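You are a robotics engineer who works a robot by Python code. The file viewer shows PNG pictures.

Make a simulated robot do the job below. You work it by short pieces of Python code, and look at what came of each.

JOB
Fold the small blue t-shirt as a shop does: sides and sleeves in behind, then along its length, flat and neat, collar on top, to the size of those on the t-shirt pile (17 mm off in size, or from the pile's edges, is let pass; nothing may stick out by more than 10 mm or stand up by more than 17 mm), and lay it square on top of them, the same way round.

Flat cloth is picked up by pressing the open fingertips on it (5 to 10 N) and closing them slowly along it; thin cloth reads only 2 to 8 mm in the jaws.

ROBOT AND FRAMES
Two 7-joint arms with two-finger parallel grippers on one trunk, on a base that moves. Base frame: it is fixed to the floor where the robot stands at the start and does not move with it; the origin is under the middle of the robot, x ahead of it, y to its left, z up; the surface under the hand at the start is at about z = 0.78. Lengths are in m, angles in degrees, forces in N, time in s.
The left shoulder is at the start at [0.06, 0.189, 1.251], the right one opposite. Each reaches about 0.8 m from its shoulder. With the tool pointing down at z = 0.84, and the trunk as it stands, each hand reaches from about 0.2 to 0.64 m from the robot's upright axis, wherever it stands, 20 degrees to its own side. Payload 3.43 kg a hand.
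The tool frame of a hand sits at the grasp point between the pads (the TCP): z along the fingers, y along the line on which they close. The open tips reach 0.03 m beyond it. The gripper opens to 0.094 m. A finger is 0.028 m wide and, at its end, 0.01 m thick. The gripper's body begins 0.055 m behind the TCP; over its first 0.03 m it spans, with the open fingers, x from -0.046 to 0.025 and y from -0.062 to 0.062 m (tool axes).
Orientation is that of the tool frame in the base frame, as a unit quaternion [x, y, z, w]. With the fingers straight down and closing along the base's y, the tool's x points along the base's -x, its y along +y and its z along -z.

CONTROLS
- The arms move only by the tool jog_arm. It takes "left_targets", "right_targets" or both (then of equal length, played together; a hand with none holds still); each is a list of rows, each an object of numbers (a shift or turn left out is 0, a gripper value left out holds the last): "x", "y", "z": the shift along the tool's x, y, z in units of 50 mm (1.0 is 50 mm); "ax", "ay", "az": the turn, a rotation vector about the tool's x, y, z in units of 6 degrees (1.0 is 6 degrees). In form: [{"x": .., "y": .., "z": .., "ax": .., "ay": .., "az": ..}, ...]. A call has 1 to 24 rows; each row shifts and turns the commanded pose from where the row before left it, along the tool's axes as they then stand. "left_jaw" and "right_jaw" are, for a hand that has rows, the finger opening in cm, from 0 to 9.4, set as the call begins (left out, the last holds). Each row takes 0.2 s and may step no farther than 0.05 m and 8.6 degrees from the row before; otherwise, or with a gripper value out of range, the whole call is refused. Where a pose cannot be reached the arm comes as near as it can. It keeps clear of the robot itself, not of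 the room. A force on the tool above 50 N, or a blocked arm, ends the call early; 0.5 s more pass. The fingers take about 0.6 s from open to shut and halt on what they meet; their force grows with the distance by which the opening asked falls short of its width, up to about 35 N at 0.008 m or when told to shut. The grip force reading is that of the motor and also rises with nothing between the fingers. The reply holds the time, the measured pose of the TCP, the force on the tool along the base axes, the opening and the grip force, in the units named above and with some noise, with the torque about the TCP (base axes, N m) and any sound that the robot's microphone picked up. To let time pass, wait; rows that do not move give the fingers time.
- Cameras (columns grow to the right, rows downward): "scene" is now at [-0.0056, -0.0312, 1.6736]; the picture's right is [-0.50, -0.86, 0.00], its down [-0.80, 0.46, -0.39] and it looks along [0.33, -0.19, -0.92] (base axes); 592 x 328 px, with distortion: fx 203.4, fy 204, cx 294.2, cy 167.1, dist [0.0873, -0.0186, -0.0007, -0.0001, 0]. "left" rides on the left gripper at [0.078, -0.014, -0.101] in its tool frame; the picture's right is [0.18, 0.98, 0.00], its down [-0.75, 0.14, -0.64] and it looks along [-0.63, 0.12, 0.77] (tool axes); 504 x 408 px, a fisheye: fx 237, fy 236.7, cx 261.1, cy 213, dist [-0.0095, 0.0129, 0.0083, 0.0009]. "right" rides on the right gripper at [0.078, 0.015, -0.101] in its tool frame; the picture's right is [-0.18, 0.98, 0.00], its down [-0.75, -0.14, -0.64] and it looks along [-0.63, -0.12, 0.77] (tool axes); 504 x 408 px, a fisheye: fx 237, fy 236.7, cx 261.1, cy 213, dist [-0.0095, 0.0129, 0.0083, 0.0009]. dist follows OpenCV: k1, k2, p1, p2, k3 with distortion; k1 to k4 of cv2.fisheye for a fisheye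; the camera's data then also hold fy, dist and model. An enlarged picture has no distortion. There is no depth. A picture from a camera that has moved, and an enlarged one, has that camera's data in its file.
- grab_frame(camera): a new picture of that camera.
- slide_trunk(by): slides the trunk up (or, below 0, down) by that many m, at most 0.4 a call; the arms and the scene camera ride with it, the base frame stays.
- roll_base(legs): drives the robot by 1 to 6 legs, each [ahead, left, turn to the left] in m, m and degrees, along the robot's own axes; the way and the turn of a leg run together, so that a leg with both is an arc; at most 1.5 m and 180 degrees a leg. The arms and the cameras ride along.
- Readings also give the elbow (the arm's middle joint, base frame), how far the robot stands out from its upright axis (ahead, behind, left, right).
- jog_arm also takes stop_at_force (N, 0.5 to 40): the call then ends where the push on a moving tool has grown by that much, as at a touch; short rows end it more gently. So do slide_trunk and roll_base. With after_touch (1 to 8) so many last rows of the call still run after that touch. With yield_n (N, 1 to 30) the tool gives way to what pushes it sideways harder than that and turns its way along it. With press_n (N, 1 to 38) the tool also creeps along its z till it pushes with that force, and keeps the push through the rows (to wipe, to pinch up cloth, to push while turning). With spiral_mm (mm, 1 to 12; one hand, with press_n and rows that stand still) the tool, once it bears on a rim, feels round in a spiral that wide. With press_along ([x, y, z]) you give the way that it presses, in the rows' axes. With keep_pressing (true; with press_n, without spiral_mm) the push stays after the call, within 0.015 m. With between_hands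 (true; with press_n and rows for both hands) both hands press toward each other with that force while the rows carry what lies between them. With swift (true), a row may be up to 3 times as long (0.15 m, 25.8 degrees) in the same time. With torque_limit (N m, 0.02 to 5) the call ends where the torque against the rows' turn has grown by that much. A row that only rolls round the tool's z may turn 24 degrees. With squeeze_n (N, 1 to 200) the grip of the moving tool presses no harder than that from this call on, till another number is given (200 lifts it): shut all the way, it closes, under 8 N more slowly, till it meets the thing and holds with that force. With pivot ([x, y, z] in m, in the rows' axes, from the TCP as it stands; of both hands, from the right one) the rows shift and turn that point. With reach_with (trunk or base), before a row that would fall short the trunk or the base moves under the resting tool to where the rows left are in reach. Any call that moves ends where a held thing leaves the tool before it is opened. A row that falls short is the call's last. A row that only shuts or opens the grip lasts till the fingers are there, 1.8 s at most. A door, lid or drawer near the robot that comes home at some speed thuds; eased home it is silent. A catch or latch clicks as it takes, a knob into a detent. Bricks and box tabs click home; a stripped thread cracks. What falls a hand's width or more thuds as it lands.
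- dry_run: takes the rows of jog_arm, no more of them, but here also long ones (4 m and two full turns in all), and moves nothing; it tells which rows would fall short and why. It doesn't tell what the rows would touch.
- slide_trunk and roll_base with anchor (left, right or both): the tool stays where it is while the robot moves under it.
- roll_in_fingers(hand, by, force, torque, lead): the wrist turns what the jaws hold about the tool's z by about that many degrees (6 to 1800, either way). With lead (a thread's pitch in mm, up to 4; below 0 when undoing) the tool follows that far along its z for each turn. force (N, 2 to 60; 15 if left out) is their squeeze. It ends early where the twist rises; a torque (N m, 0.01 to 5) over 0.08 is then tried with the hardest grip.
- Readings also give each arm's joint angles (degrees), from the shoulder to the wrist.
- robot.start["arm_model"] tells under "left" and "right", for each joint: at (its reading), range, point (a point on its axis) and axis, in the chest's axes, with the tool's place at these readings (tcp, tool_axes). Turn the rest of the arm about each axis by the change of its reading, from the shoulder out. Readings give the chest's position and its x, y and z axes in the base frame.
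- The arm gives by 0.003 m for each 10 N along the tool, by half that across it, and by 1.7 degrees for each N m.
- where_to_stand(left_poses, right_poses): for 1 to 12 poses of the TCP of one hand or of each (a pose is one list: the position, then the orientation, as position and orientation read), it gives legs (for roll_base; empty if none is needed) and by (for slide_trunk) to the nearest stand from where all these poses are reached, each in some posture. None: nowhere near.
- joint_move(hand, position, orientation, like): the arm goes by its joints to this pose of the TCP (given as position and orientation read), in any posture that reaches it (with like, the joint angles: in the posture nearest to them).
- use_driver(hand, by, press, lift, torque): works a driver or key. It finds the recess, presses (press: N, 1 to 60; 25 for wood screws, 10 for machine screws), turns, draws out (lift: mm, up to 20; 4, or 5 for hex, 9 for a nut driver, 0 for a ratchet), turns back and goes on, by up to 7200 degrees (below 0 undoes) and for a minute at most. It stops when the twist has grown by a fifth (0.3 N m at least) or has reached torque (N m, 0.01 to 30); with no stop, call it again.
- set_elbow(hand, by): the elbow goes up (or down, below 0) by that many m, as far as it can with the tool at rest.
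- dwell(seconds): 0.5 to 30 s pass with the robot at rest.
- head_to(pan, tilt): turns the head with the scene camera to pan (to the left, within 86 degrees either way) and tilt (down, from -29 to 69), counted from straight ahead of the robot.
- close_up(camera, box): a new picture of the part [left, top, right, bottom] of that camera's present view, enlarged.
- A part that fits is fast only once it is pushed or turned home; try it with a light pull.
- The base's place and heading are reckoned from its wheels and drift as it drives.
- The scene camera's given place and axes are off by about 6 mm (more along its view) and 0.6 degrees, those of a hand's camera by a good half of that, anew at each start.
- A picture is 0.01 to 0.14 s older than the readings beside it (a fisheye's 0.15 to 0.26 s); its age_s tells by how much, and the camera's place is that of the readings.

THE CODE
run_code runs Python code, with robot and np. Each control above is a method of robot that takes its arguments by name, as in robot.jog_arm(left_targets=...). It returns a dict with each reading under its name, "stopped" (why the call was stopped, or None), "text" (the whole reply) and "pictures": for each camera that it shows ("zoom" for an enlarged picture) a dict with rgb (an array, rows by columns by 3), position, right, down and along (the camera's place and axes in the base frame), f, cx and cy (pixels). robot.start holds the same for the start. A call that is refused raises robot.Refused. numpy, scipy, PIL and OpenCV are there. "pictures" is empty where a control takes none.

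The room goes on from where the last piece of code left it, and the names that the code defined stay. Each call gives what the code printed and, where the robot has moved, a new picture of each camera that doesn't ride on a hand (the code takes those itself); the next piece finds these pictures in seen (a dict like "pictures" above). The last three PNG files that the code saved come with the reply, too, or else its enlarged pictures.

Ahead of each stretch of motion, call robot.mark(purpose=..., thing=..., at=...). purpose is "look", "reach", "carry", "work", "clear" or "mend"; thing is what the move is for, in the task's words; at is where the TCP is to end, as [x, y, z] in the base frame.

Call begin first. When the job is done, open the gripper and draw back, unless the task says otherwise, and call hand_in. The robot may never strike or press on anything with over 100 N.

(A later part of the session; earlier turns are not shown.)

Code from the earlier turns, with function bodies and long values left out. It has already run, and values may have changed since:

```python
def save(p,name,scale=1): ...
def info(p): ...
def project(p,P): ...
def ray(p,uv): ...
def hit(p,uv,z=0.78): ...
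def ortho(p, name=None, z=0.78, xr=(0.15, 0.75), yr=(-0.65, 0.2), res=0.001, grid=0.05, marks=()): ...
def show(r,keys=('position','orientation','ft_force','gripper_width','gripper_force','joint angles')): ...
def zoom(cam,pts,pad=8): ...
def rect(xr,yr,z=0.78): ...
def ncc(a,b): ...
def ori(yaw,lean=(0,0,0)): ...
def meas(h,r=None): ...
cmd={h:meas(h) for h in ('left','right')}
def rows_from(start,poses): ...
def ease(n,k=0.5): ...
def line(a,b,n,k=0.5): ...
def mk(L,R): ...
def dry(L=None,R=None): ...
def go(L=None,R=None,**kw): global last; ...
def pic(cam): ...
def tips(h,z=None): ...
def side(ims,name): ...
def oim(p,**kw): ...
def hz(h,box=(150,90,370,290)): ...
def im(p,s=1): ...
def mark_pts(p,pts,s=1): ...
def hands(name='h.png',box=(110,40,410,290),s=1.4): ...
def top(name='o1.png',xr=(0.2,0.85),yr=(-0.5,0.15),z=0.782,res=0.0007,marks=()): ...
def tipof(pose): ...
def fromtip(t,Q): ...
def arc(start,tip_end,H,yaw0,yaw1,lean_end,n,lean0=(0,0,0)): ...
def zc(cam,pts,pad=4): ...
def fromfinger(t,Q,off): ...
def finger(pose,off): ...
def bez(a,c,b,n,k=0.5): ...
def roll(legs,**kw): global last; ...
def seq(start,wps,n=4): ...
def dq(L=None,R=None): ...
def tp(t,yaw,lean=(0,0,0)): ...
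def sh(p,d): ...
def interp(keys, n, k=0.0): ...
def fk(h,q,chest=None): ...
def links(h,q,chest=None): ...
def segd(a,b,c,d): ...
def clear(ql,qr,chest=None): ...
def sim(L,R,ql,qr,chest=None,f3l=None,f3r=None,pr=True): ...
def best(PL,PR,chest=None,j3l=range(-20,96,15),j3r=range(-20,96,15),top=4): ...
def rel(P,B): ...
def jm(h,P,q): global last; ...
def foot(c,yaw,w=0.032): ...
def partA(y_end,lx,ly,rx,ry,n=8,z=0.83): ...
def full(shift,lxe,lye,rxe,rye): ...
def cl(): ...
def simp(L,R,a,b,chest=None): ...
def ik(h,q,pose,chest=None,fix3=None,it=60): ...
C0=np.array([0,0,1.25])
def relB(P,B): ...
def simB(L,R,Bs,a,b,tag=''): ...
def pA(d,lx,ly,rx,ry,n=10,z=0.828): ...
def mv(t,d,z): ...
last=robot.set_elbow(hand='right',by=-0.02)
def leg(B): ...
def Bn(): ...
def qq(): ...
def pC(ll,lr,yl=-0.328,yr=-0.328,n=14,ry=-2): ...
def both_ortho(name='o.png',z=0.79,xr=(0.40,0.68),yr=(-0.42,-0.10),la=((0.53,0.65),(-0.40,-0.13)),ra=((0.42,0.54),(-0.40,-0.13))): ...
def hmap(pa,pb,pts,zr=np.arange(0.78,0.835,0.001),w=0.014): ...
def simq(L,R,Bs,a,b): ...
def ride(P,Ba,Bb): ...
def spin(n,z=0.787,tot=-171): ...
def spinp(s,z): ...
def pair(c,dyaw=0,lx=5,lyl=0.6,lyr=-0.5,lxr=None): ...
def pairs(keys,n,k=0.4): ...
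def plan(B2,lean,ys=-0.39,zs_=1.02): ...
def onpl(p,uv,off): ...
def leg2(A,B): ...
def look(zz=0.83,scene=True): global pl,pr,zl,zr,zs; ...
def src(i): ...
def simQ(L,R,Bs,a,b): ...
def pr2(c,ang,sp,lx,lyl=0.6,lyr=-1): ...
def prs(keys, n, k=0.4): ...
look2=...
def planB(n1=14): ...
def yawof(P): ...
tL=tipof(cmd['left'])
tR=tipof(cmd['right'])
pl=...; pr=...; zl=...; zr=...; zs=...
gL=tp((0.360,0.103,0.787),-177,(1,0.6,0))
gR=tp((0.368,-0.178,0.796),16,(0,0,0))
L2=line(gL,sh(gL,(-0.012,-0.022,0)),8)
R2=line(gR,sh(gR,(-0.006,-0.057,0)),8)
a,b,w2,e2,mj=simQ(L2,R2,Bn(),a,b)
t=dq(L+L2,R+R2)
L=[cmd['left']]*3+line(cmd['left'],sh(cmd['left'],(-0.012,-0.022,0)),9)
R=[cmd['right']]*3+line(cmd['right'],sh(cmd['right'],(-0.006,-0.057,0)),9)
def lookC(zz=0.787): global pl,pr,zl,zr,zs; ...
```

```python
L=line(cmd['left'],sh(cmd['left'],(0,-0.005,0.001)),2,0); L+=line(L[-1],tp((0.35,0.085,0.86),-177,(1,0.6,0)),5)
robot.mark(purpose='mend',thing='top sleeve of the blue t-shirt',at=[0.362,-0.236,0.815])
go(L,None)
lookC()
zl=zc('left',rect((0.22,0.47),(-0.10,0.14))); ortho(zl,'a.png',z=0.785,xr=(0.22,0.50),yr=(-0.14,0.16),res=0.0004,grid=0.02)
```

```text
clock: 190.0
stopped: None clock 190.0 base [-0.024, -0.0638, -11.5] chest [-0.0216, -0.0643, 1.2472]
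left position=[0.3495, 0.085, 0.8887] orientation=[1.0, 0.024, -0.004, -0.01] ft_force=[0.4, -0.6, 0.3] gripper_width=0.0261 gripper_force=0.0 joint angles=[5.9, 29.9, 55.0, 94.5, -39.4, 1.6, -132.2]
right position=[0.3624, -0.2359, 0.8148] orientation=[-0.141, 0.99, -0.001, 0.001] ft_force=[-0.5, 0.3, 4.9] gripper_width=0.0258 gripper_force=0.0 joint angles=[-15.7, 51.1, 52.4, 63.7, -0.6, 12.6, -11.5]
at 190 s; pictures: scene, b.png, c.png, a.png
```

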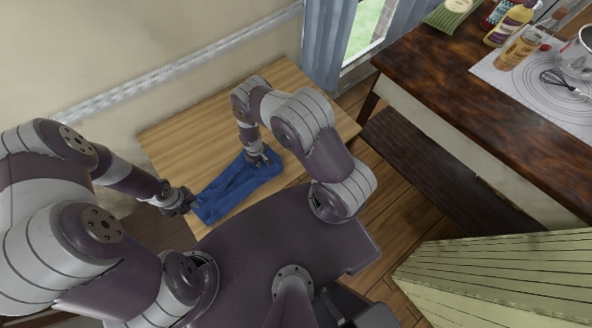

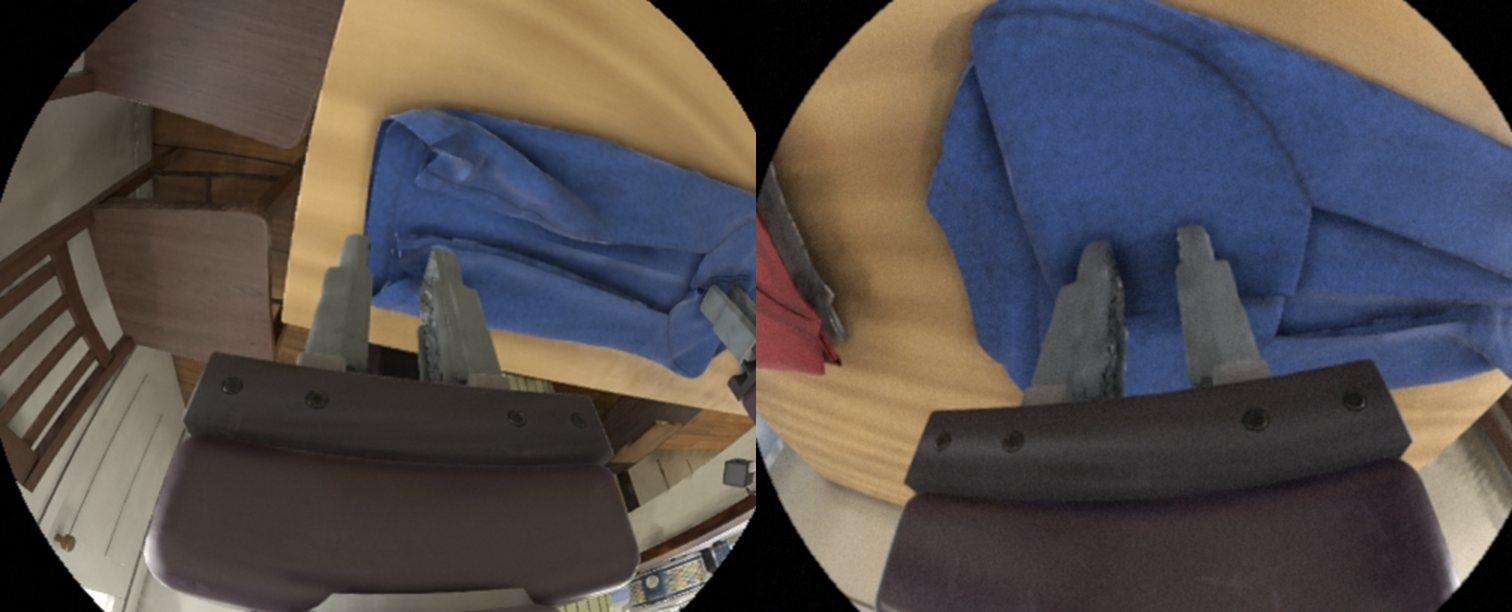

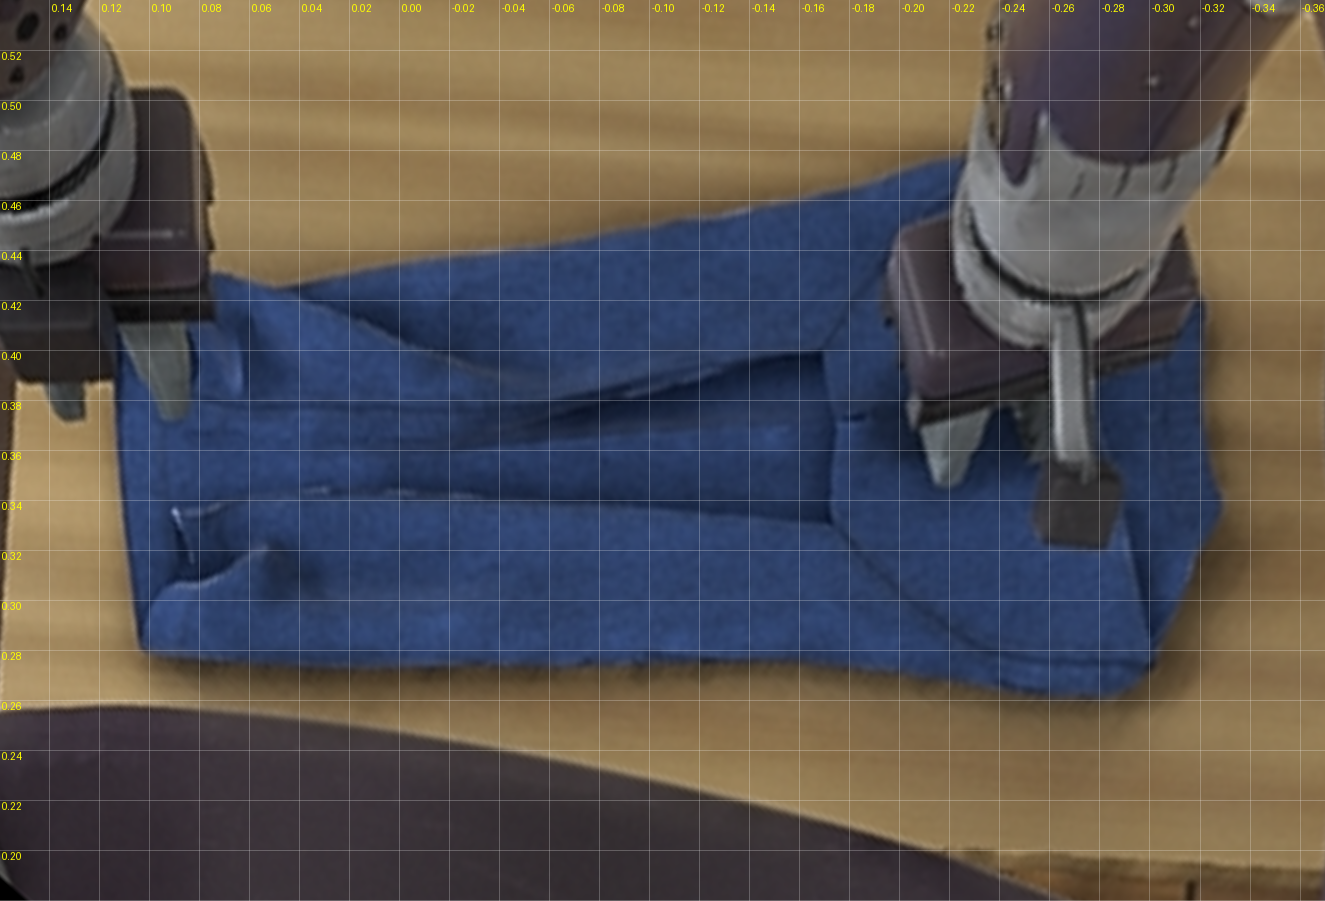

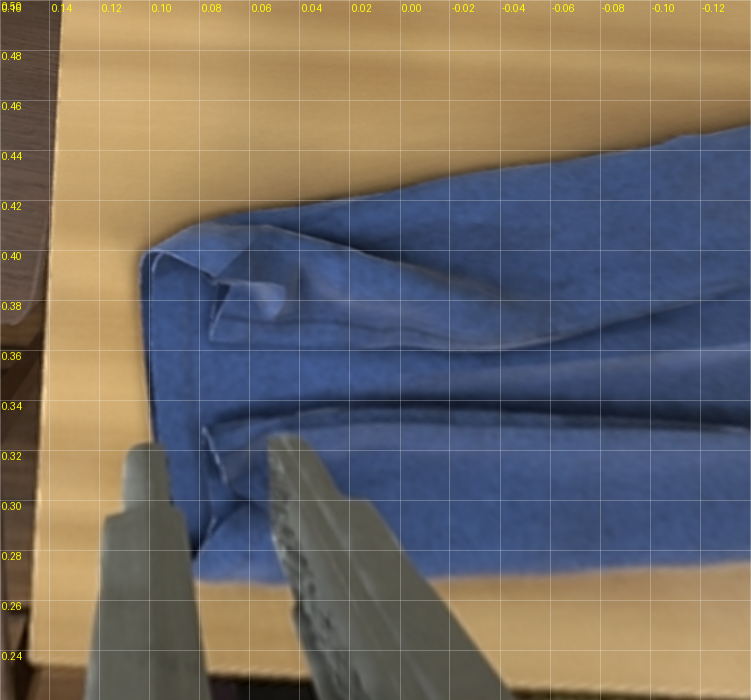

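```python
tR=tipof(cmd['right']); tL=tipof(cmd['left']); print(tR,tL)
def planS(hold=(0.205,-0.235,0.875),ly=-5,lx=5,yh=5):
    R=interp([[0,*tR,16,0,0],[0.15,tR[0]-0.003,tR[1],0.803,16,0,0],[0.55,0.295,-0.232,0.872,11,lx/2,ly/2],[1,*hold,yh,lx,ly]],16,0.4)
    L=interp([[0,*tL,-177,1,0.6],[0.5,0.385,-0.07,0.875,-180,2,0.6],[1,0.385,-0.235,0.86,-190,3,2]],16,0.4)
    return L,R
for hold,ly,lx in (((0.205,-0.235,0.875),-5,5),((0.195,-0.24,0.87),-10,5),((0.205,-0.24,0.875),0,0),((0.195,-0.245,0.865),-15,10)):
    L,R=planS(hold,ly,lx); a,b,w2,e2,mj=simQ(L,R,Bn(),*qq()); print(hold,a.round(),b.round(),w2,e2,mj)
    for yw,lyl in ((-195,3),(-180,3),(-180,10)):
        L2=line(L[-1],tp((0.36,-0.24,0.787),yw,(3,lyl,0)),4); L2+=line(L2[-1],tp((0.325,-0.195,0.79),yw+18,(3,lyl,0)),4)
        a2,b2,w2,e2,mj=simQ(L2,[R[-1]]*8,Bn(),a,b); print('    ',a2.round(),b2.round(),w2,e2,mj,clear(a2,b2,C0)[1:])
    print(dq(L,R)[:300])
```

```text
[ 0.36242726 -0.23594248  0.7849003 ] [0.35  0.085 0.86 ]
(0.205, -0.235, 0.875) [ -37.   75.   -5.   80.   -1.   34. -141.] [ -13.   -7.   95.   90.  117.    6. -121.] 40 0.0001 0
     [ -39.   77.    2.   88.    1.   17. -128.] [ -13.   -7.   95.   90.  117.    6. -121.] 41 0.0001 0 ('j4', 'fore0')
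     [ -39.   77.    2.   88.    1.   17. -113.] [ -13.   -7.   95.   90.  117.    6. -121.] 41 0.0001 0 ('j4', 'fore0')
     [ -36.   80.   -0.   83.   12.   27. -126.] [ -13.   -7.   95.   90.  117.    6. -121.] 52 0.0001 0 ('j4', 'fore0')
every row is in reach
(0.195, -0.24, 0.87) [ -37.   75.   -5.   80.   -1.   34. -141.] [ -11.   -6.   95.   95.  161.   15. -166.] 46 0.0001 0
     [ -39.   77.    2.   88.    1.   17. -128.] [ -11.   -6.   95.   95.  161.   15. -166.] 49 0.0 0 ('j4', 'fore0')
     [ -39.   77.    2.   88.    1.   17. -113.] [ -11.   -6.   95.   95.  161.   15. -166.] 49 0.0 0 ('j4', 'fore0')
     [ -36.   80.   -0.   83.   12.   27. -126.] [ -11.   -6.   95.   95.  161.   15. -166.] 61 0.0 0 ('j4', 'fore0')
every row is in reach
(0.205, -0.24, 0.875) [ -37.   75.   -5.   80.   -1.   34. -141.] [-17.   4.  83.  93.   5.   0.  -4.] 25 0.0001 12
     [ -39.   77.    2.   88.    1.   17. -128.] [-17.   4.  83.  93.   5.   0.  -4.] 13 0.0001 12 ('j4', 'fore0')
     [ -39.   77.    2.   88.    1.   17. -113.] [-17.   4.  83.  93.   5.   0.  -4.] 13 0.0001 12 ('j4', 'fore0')
     [ -36.   80.   -0.   83.   12.   27. -126.] [-17.   4.  83.  93.   5.   0.  -4.] 23 0.0001 12 ('j4', 'fore0')
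every row is in reach
(0.195, -0.245, 0.865) [ -37.   75.   -5.   80.   -1.   34. -141.] [  -1.   -1.   95.   96.  151.   26. -168.] 54 0.0001 0
     [ -39.   77.    2.   88.    1.   17. -128.] [  -1.   -1.   95.   96.  151.   26. -168.] 74 0.0 0 ('j4', 'fore0')
     [ -39.   77.    2.   88.    1.   17. -113.] [  -1.   -1.   95.   96.  151.   26. -168.] 74 0.0 0 ('j4', 'fore0')
     [ -36.   80.   -0.   83.   12.   27. -126.] [  -1.   -1.   95.   96.  151.   26. -168.] 82 0.0 0 ('j4', 'fore0')
every row is in reach
at 190 s; pictures: scene
```

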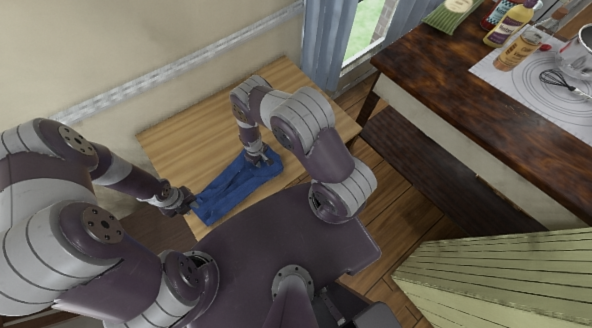

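```python
go(None,[cmd['right']]*5,press_n=5.5,right_jaw=0,squeeze_n=9)
tR=tipof(cmd['right'])
R=interp([[0,*tR,16,0,0],[0.25,tR[0]-0.002,tR[1],0.803,16,0,0],[0.65,0.33,-0.234,0.852,13,1,-1],[1,0.288,-0.232,0.877,9,2,-2]],14,0.4)
L=interp([[0,*tL,-177,1,0.6],[0.5,0.43,-0.06,0.875,-180,2,0.6],[1,0.475,-0.225,0.865,-188,3,2]],14,0.5)
a,b,w2,e2,mj=simQ(L,R,Bn(),*qq()); print(a.round(),b.round(),w2,e2,mj); print(dq(L,R))
side([im(hz('right',(190,90,370,240)),1.4)],'c.png')
```

```text
clock: 192.5
stopped: None clock 192.5 base [-0.024, -0.0638, -11.5] chest [-0.0217, -0.0645, 1.2472]
left position=[0.3496, 0.0845, 0.889] orientation=[1.0, 0.024, -0.004, -0.01] ft_force=[0.2, -0.6, -0.2] gripper_width=0.0261 gripper_force=0.1 joint angles=[5.8, 30.0, 54.7, 94.6, -39.3, 1.6, -132.2]
right position=[0.3627, -0.2363, 0.8147] orientation=[-0.141, 0.99, -0.001, 0.0] ft_force=[-0.5, -0.4, 5.1] gripper_width=0.0049 gripper_force=10.7 joint angles=[-15.6, 51.2, 52.2, 63.6, -0.5, 12.9, -11.6]
[ -29.   88.  -15.   62.   -1.   49. -147.] [-16.  18.  68.  86.  18.   6. -23.] 45 0.0001 6
every row is in reach
at 193 s; pictures: scene, c.png
```

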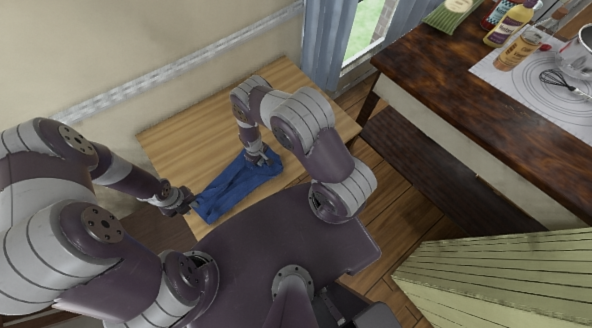

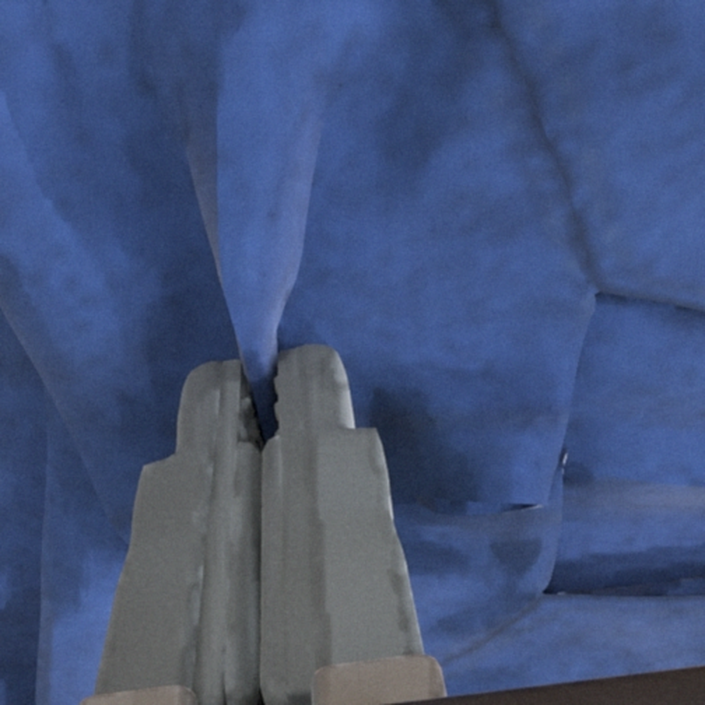

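```python
R=interp([[0,*tR,16,0,0],[0.25,tR[0]-0.002,tR[1],0.803,16,0,0],[0.65,0.33,-0.234,0.846,13,1,-1],[1,0.288,-0.232,0.865,9,2,-2]],14,0.4)
L=interp([[0,*tL,-177,1,0.6],[0.5,0.42,-0.06,0.875,-180,2,0.6],[1,0.455,-0.215,0.865,-188,3,1]],14,0.5)
a,b,w2,e2,mj=simQ(L,R,Bn(),*qq()); print(a.round(),b.round(),w2,e2,mj); t=dq(L,R); print(t)
if 'every row' in t:
    robot.mark(purpose='mend',thing='top sleeve of the blue t-shirt, lifting it aside',at=[0.21,-0.232,0.895])
    go(L,R,right_jaw=0,squeeze_n=25)
    pl=pic('left'); pr=pic('right'); side([im(pl,1.5),im(pr,1.5)],'b.png')
    zl=zc('left',rect((0.25,0.50),(-0.35,-0.12))); ortho(zl,'a.png',z=0.787,xr=(0.22,0.52),yr=(-0.37,-0.07),res=0.0004,grid=0.02)
    zs=zc('scene',rect((0.20,0.52),(-0.36,0.15))); im(zs,2).save('c.png')
```

```text
[ -30.   82.  -12.   72.   -2.   41. -145.] [-16.  20.  70.  83.  19.   6. -24.] 38 0.0001 13
every row is in reach
clock: 196.4
stopped: None clock 196.4 base [-0.024, -0.0638, -11.5] chest [-0.0216, -0.0658, 1.2472]
left position=[0.4539, -0.2166, 0.8933] orientation=[0.997, -0.069, -0.01, -0.026] ft_force=[0.4, -0.5, -0.4] gripper_width=0.0261 gripper_force=0.1 joint angles=[-29.6, 79.8, -8.9, 72.1, -2.7, 39.6, -144.6]
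right position=[0.2859, -0.2338, 0.8926] orientation=[-0.078, 0.997, 0.017, 0.021] ft_force=[0.0, -0.2, -0.3] gripper_width=0.0043 gripper_force=20.0 joint angles=[-15.9, 19.1, 71.3, 82.2, 21.2, 5.4, -25.7]
at 196 s; pictures: scene, b.png, a.png, c.png
```

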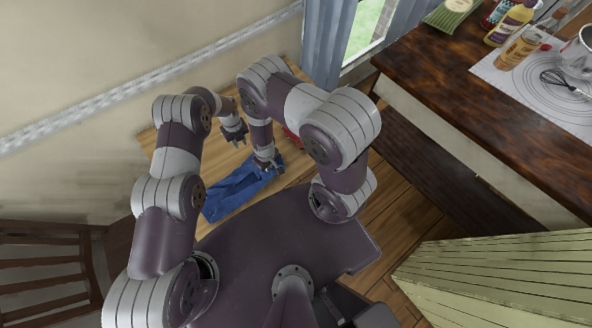

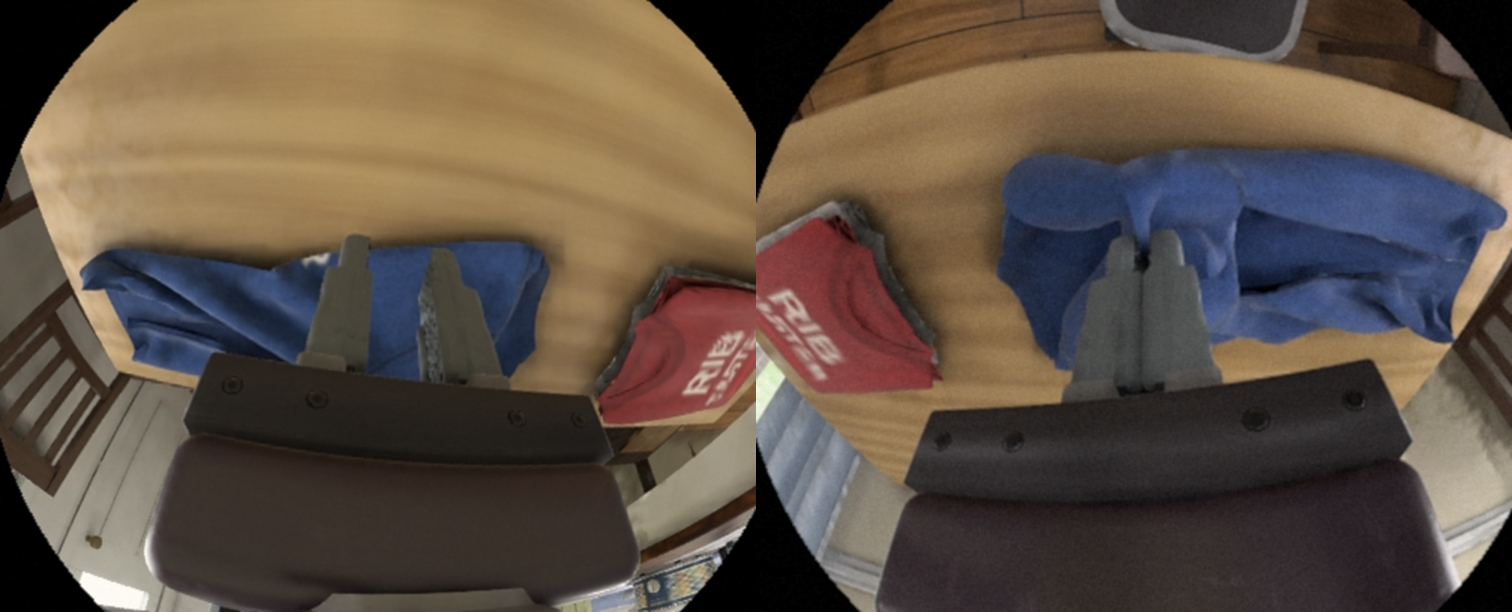

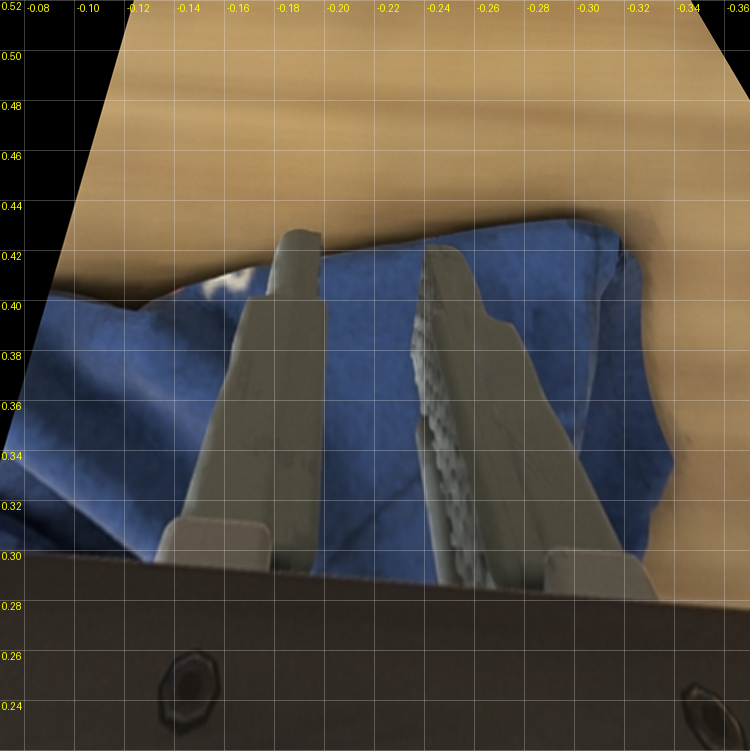

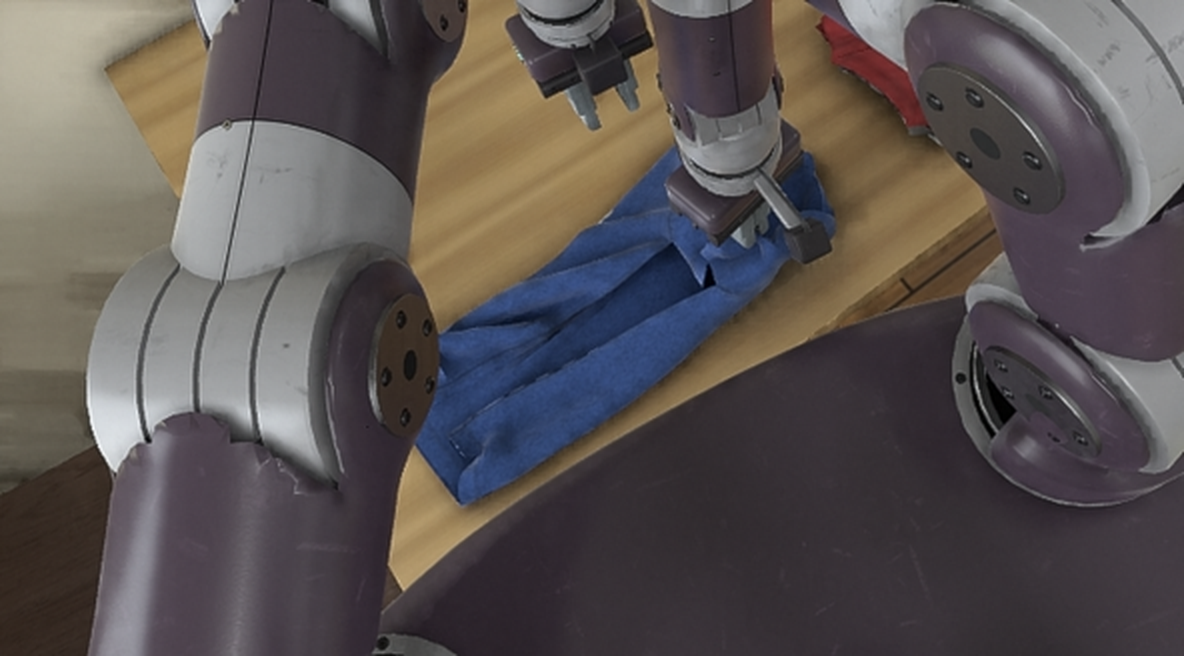

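```python
tR=tipof(cmd['right']); tL=tipof(cmd['left'])
R=interp([[0,*tR,9,2,-2],[0.3,0.293,-0.23,0.868,9,2,-2],[1,0.372,-0.205,0.868,4,0,0]],12,0.4)
L=interp([[0,*tL,-188,3,1],[0.5,0.43,-0.07,0.875,-182,2,0.6],[1,0.378,0.05,0.86,-177,1,0.6]],12,0.4)
a,b,w2,e2,mj=simQ(L,R,Bn(),*qq()); print(a.round(),b.round(),w2,e2,mj); t=dq(L,R); print(t)
if 'every row' in t and w2>8:
    robot.mark(purpose='mend',thing='far flap of the blue t-shirt',at=[0.378,0.05,0.89])
    go(L,R)
    lookC()
    zl=zc('left',rect((0.22,0.47),(-0.12,0.14))); ortho(zl,'a.png',z=0.787,xr=(0.22,0.50),yr=(-0.16,0.16),res=0.0004,grid=0.02)
```

```text
[   0.   46.   30.  104.  -31.    2. -134.] [-20.  40.  44.  78.   0.  18.   4.] 46 0.0001 17
every row is in reach
clock: 199.9
stopped: None clock 199.9 base [-0.024, -0.0637, -11.5] chest [-0.0213, -0.0648, 1.2474]
left position=[0.3782, 0.0506, 0.8891] orientation=[1.0, 0.023, -0.007, -0.01] ft_force=[0.3, -0.4, 0.0] gripper_width=0.0261 gripper_force=0.0 joint angles=[0.1, 44.2, 32.2, 102.6, -27.7, 2.2, -138.2]
right position=[0.3703, -0.2054, 0.8957] orientation=[-0.034, 0.999, -0.001, 0.003] ft_force=[-0.3, -0.5, -0.2] gripper_width=0.0043 gripper_force=19.2 joint angles=[-20.2, 38.7, 46.8, 77.1, -0.4, 17.1, 5.1]
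at 200 s; pictures: scene, b.png, c.png, a.png
```

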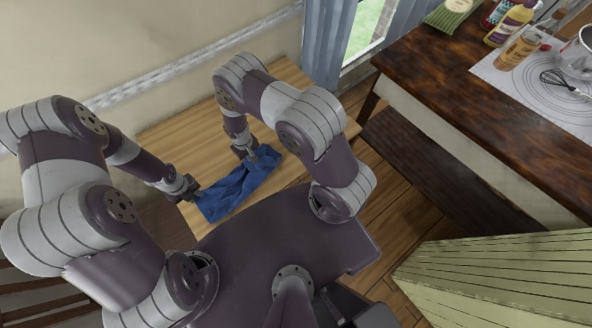

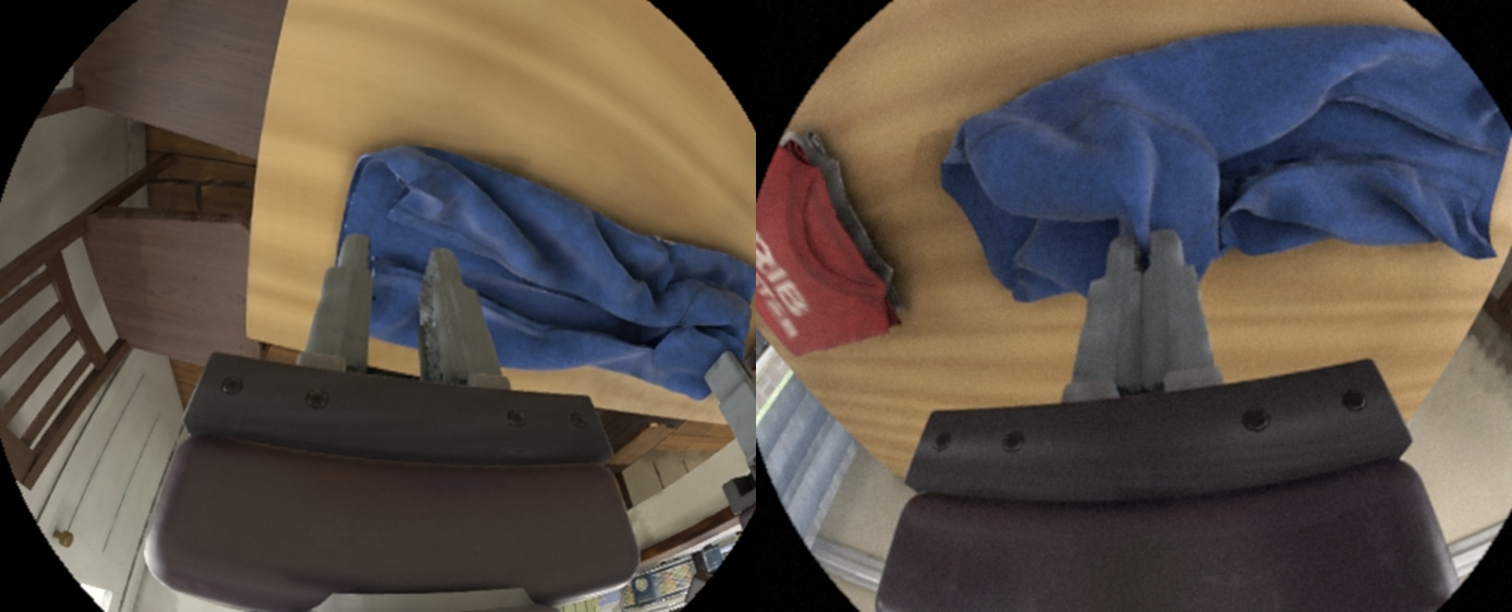

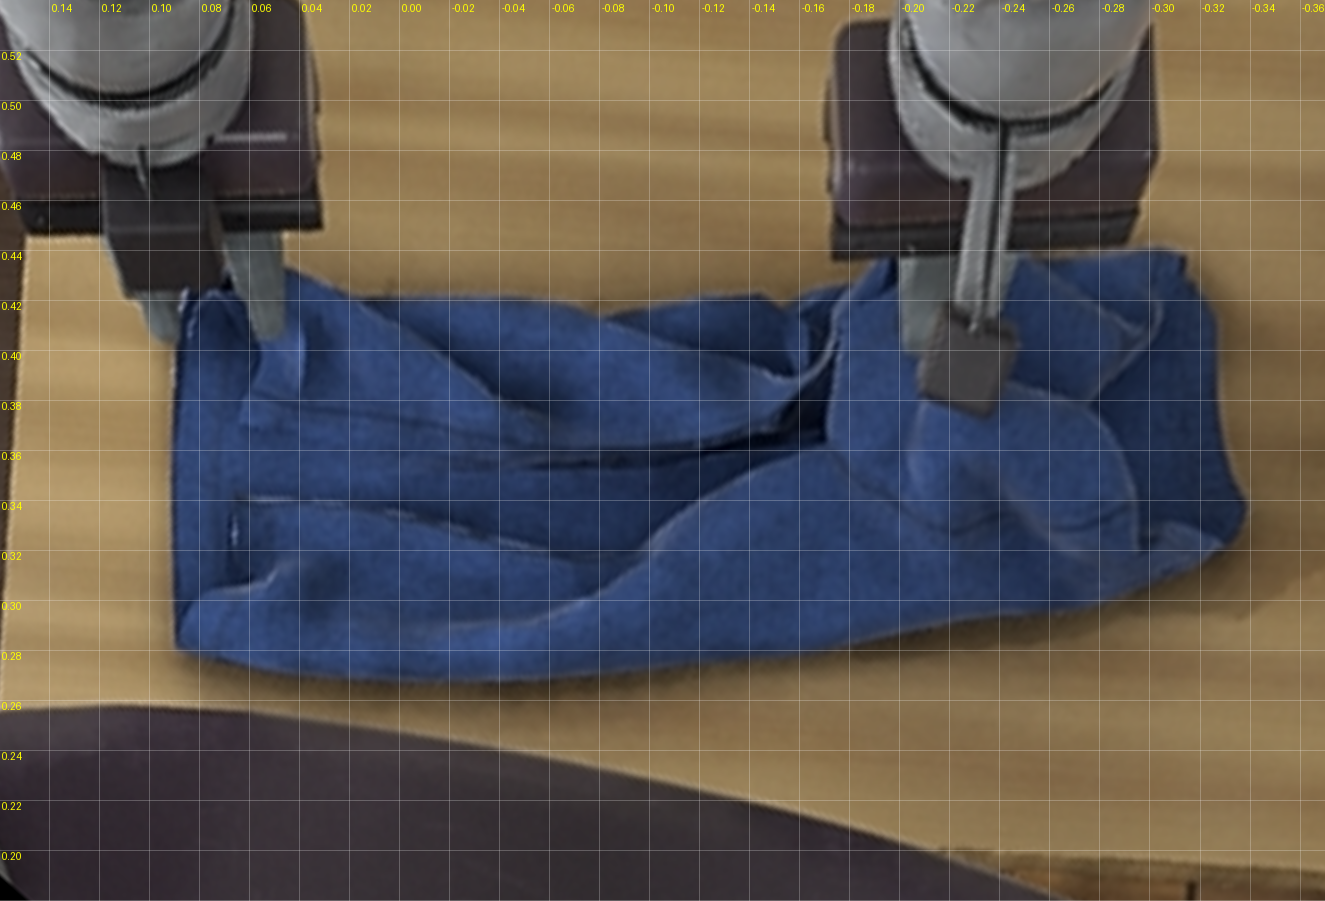

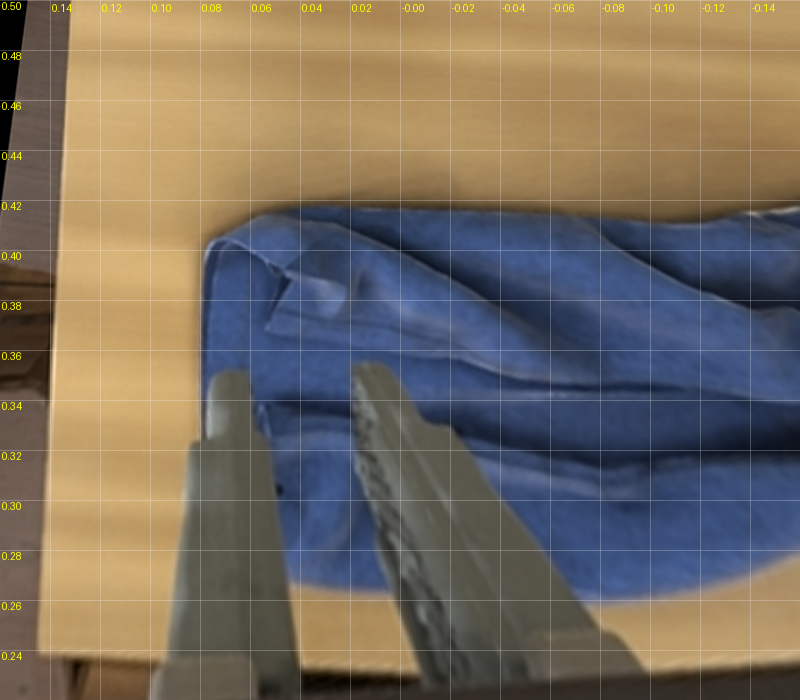

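```python
tR=tipof(cmd['right']); tL=tipof(cmd['left'])
R=interp([[0,*tR,4,0,0],[0.4,0.325,-0.215,0.85,6,1,-1],[0.8,0.287,-0.222,0.806,8,2,-2],[1,0.285,-0.222,0.803,8,2,-2]],14,0.4)
L=interp([[0,*tL,-177,1,0.6],[0.45,0.42,-0.08,0.865,-178,2,1],[0.85,0.415,-0.235,0.85,-176,3,3],[1,0.412,-0.242,0.835,-175,3,3]],14,0.4)
a,b,w2,e2,mj=simQ(L,R,Bn(),*qq()); print(a.round(),b.round(),w2,e2,mj); t=dq(L,R); print(t)
L2=line(L[-1],sh(L[-1],(0,0,-0.05)),3); a,b,w3,e2,mj=simQ(L2,[R[-1]]*3,Bn(),a,b); print(a.round(),b.round(),w3,e2,mj)
R3=line(R[-1],tp((0.24,-0.225,0.83),8,(0,0,0)),5); a,b,w4,e2,mj=simQ([L2[-1]]*5,R3,Bn(),a,b); print(a.round(),b.round(),w4,e2,mj)
if 'every row' in t and min(w2,w3)>8:
    robot.mark(purpose='mend',thing='sleeves of the blue t-shirt, parting them',at=[0.412,-0.244,0.816])
    go(L,R)
    look2(xr=(0.2,0.5),yr=(-0.37,-0.08),zz=0.79,ml=foot((0.412,-0.242),-175,0.026))
```

```text
[ -35.   83.   -6.   68.    0.   40. -129.] [-18.  29.  79.  65.  25.   4. -27.] 8 0.0001 15
every row is in reach
[ -35.   92.   -7.   59.    0.   40. -129.] [-18.  29.  79.  65.  25.   4. -27.] 3 0.0 15
[ -35.   92.   -7.   59.    0.   40. -129.] [-20.  22.  78.  80.  25.   0. -24.] 3 0.0001 15
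at 200 s; pictures: scene
```

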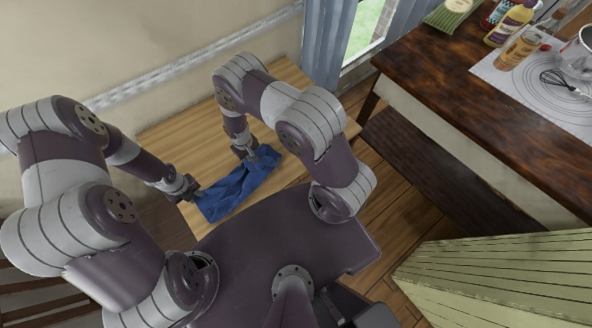

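```python
def planP(ly,lx,yp,rlx,rly,yr):
    R=interp([[0,*tR,4,0,0],[0.4,0.325,-0.218,0.85,6,rlx/2,rly/2],[0.8,0.287,yr,0.806,8,rlx,rly],[1,0.285,yr,0.803,8,rlx,rly]],14,0.4)
    L=interp([[0,*tL,-177,1,0.6],[0.45,0.42,-0.07,0.865,-178,lx/2,1],[0.85,0.415,yp+0.008,0.85,-176,lx,ly],[1,0.412,yp,0.835,-175,lx,ly]],14,0.4)
    return L,R
for prm in ((3,0,-0.225,4,-2,-0.228),(7,0,-0.225,4,-2,-0.228),(7,-3,-0.225,6,-2,-0.228),(7,0,-0.235,8,-2,-0.228),(9,0,-0.225,3,-3,-0.228)):
    L,R=planP(*prm); a,b,w2,e2,mj=simQ(L,R,Bn(),*qq())
    L2=line(L[-1],sh(L[-1],(0,0,-0.05)),3); a,b,w3,e2,mj=simQ(L2,[R[-1]]*3,Bn(),a,b); print(prm,a.round(),b.round(),w2,w3,e2,mj,clear(a,b,C0)[1:])
    R3=line(R[-1],tp((0.24,-0.228,0.83),8,(prm[3]/2,0,0)),5); a,b,w4,e2,mj=simQ([L2[-1]]*5,R3,Bn(),a,b); print('     ',b.round(),w4,e2,mj)
```

```text
(3, 0, -0.225, 4, -2, -0.228) [ -32.   91.  -11.   71.    4.   32. -135.] [-15.  27.  85.  61.  34.   7. -38.] 32 30 0.0 10 ('j4', 'fore0')
      [-17.  17.  86.  75.  34.   4. -36.] 29 0.0001 9
(7, 0, -0.225, 4, -2, -0.228) [ -31.   94.  -12.   66.    8.   38. -139.] [-15.  27.  85.  61.  34.   7. -38.] 41 36 0.0 10 ('j4', 'fore0')
      [-17.  17.  86.  75.  34.   4. -36.] 36 0.0001 9
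(7, -3, -0.225, 6, -2, -0.228) [ -30.   94.  -16.   71.   12.   34. -144.] [-13.  25.  88.  58.  40.   9. -46.] 52 50 0.0 7 ('j4', 'fore0')
      [-16.  15.  88.  73.  39.   5. -42.] 48 0.0001 6
(7, 0, -0.235, 8, -2, -0.228) [ -32.   95.  -13.   63.    7.   40. -138.] [-12.  25.  90.  55.  44.  12. -52.] 50 48 0.0 5 ('j4', 'fore0')
      [-15.  14.  89.  72.  43.   6. -47.] 45 0.0 4
(9, 0, -0.225, 3, -3, -0.228) [ -30.   95.  -13.   63.    9.   42. -140.] [-16.  26.  86.  60.  31.   6. -34.] 45 37 0.0 8 ('j4', 'fore0')
      [-18.  17.  85.  75.  30.   3. -31.] 37 0.0001 8
at 200 s; pictures: none, as the robot has not moved
```

```python
R=interp([[0,*tR,4,0,0],[0.45,0.318,-0.22,0.85,6,2.5,-1],[0.8,0.291,-0.228,0.828,8,4,-2],[1,0.289,-0.228,0.826,8,4,-2]],14,0.4)
L=interp([[0,*tL,-177,1,0.6],[0.45,0.42,-0.07,0.865,-178,0.5,1],[0.85,0.416,-0.222,0.85,-176,0,4],[1,0.414,-0.23,0.835,-175,0,4]],14,0.4)
a,b,w2,e2,mj=simQ(L,R,Bn(),*qq()); print(a.round(),b.round(),w2,e2,mj); t=dq(L,R); print(t)
L2=line(L[-1],sh(L[-1],(0,0,-0.05)),3); a,b,w3,e2,mj=simQ(L2,[R[-1]]*3,Bn(),a,b); print(a.round(),b.round(),w3,e2,mj)
if 'every row' in t and min(w2,w3)>8:
    robot.mark(purpose='mend',thing='sleeves of the blue t-shirt, parting them',at=[0.414,-0.23,0.816])
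    go(L,R)
    look2(xr=(0.2,0.5),yr=(-0.37,-0.08),zz=0.79,ml=foot((0.414,-0.23),-175,0.026))
```

```text
[ -32.   83.   -9.   75.    5.   35. -135.] [-15.  23.  80.  68.  32.   7. -36.] 34 0.0001 14
every row is in reach
[ -32.   91.   -9.   66.    5.   35. -136.] [-15.  23.  80.  68.  32.   7. -36.] 29 0.0 14
clock: 203.8
stopped: None clock 203.8 base [-0.024, -0.0638, -11.5] chest [-0.0216, -0.0661, 1.247]
left position=[0.4151, -0.23, 0.8621] orientation=[0.998, 0.041, -0.037, -0.003] ft_force=[-0.3, -0.4, 0.5] gripper_width=0.0261 gripper_force=0.0 joint angles=[-32.0, 78.9, -1.8, 71.1, 4.8, 35.0, -135.7]
right position=[0.287, -0.2303, 0.8535] orientation=[-0.068, 0.997, 0.035, 0.018] ft_force=[-0.2, -0.3, -0.3] gripper_width=0.0043 gripper_force=19.8 joint angles=[-15.1, 22.9, 81.2, 67.3, 32.6, 7.5, -36.5]
at 204 s; pictures: scene, b.png, a.png, c.png
```

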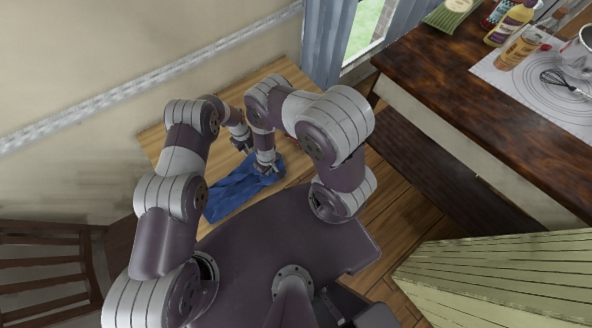

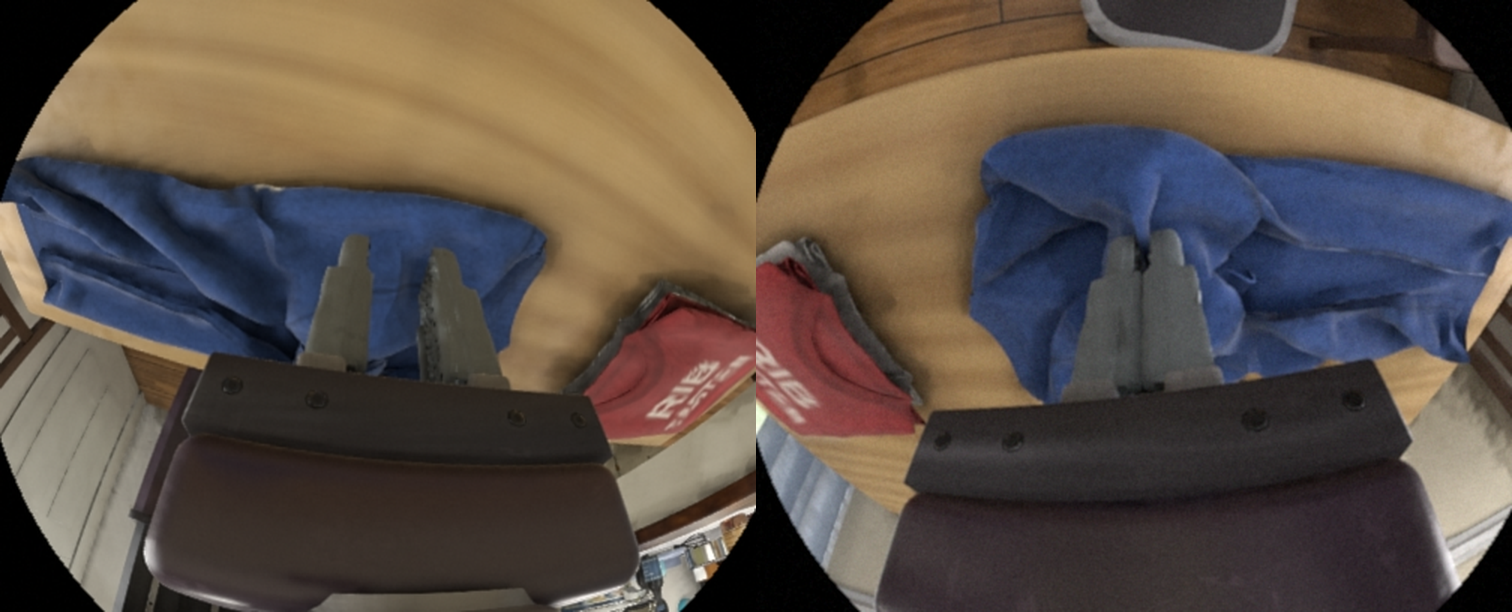

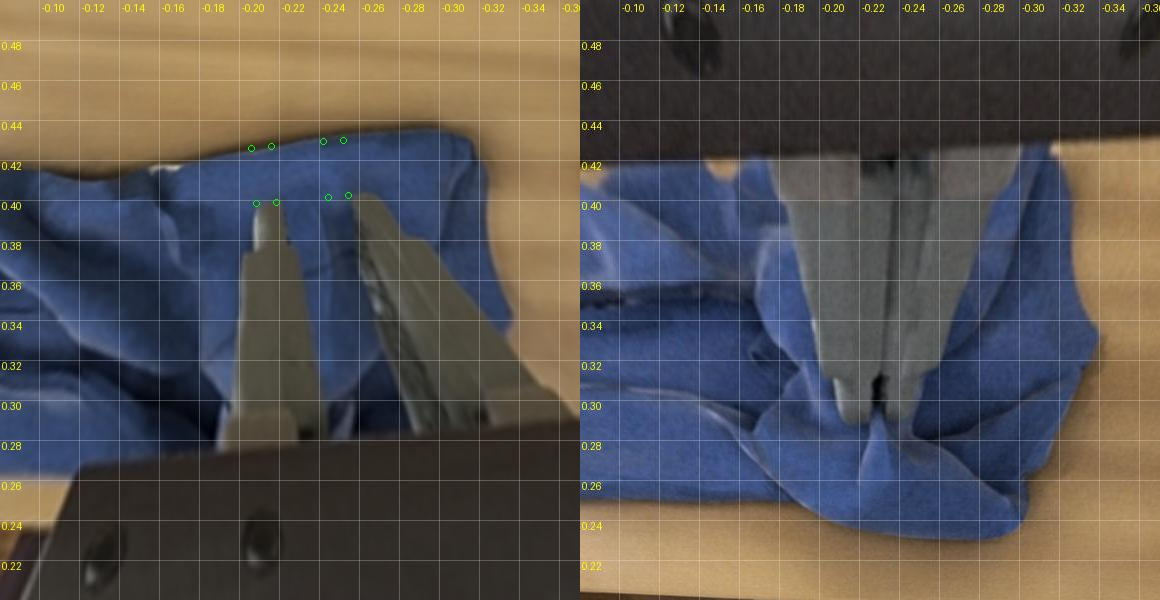

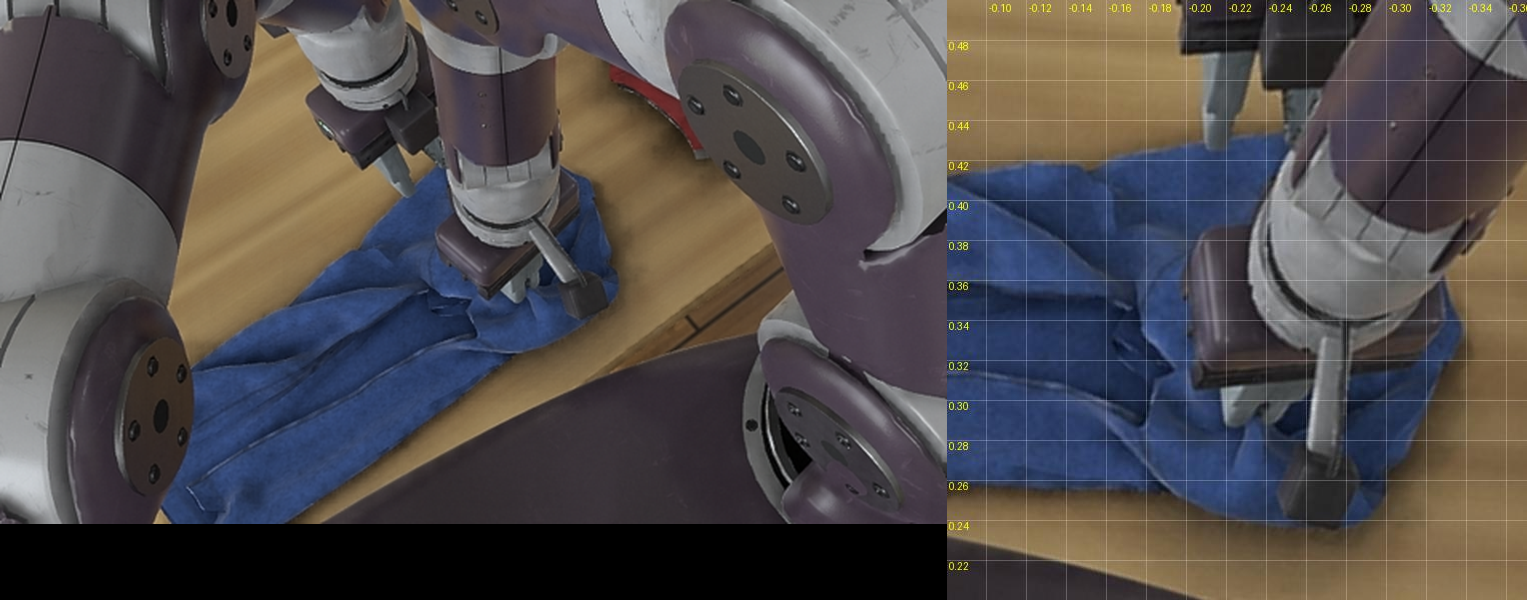

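```python
go(line(cmd['left'],tp((0.411,-0.231,0.786),-175,(0,4,0)),4,0.8),None)
go([cmd['left']]*4,None,press_n=9,keep_pressing=True)
print(last['left_ft_force'],last['right_ft_force'])
R=line(cmd['right'],tp((0.25,-0.229,0.842),8,(4,-1,0)),8,0.2)
a,b,w4,e2,mj=simQ([cmd['left']]*8,R,Bn(),*qq()); print(b.round(),w4,e2,mj)
if last['left_ft_force'][2]>6 and w4>8:
    go(None,R,right_jaw=0,squeeze_n=3,stop_at_force=8)
    print(last['text'][:300])
look2(xr=(0.2,0.5),yr=(-0.37,-0.08),zz=0.79)
```

```text
clock: 205.1
stopped: None clock 205.1 base [-0.024, -0.0638, -11.5] chest [-0.0218, -0.0661, 1.2471]
left position=[0.4117, -0.2307, 0.8146] orientation=[0.998, 0.041, -0.037, -0.003] ft_force=[0.0, -0.4, 1.2] gripper_width=0.0261 gripper_force=0.1 joint angles=[-32.3, 87.0, -1.6, 63.7, 4.9, 34.1, -135.6]
right position=[0.2869, -0.2303, 0.8535] orientation=[-0.068, 0.997, 0.035, 0.019] ft_force=[-0.2, -0.2, -0.4] gripper_width=0.0043 gripper_force=19.2 joint angles=[-15.1, 23.0, 81.2, 67.2, 32.6, 7.5, -36.5]
clock: 206.0
stopped: None clock 206.0 base [-0.024, -0.0637, -11.5] chest [-0.0224, -0.0656, 1.2474]
left position=[0.4119, -0.2308, 0.8125] orientation=[0.999, 0.041, -0.035, -0.002] ft_force=[-0.9, 1.0, 10.5] gripper_width=0.0258 gripper_force=0.1 joint angles=[-32.3, 87.3, -1.5, 63.3, 4.9, 33.9, -135.7]
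right position=[0.2868, -0.2301, 0.8535] orientation=[-0.068, 0.997, 0.035, 0.019] ft_force=[-0.3, -0.2, -0.3] gripper_width=0.0043 gripper_force=19.9 joint angles=[-15.1, 23.1, 81.1, 67.2, 32.5, 7.5, -36.5]
[-0.9, 1.0, 10.5] [-0.3, -0.2, -0.3]
[-15.  12.  89.  73.  35.   7. -39.] 29 0.0001 6
clock: 208.1
stopped: None clock 208.1 base [-0.024, -0.0638, -11.5] chest [-0.0229, -0.0655, 1.2473]
left position=[0.4119, -0.2308, 0.8126] orientation=[0.999, 0.041, -0.035, -0.001] ft_force=[-0.8, 0.6, 9.5] gripper_width=0.0258 gripper_force=0.0 joint angles=[-32.3, 87.4, -1.6, 63.2, 5.0, 34.0, -135.7]
right position=[0.2481, -0.2306, 0.8693] orientation=[-0.068, 0.997, 0.035, 0.014] ft_force=[0.1, -0.5, -0.5] gripper_width=0.0046 gripper_force=2.4 joint angles=[-15.5, 10.6, 90.9, 71.4, 36.0, 6.8, -39.6]
clock: 208.1
left_position: [0.4119, -0.2308, 0.8126]
left_orientation: [0.999, 0.041, -0.035, -0.001]
left_ft_force: [-0.8, 0.6, 9.5]
left_still pressing with: 9
left_ft_torque: [0.03, -0.03, 0.0]
left_gripper_width: 0.0258
left_gripper_force: 0.0
left_joint angles: [-32.3, 87.4, -1.6, 63.2, 5.0, 3
at 208 s; pictures: scene, b.png, a.png, c.png
```

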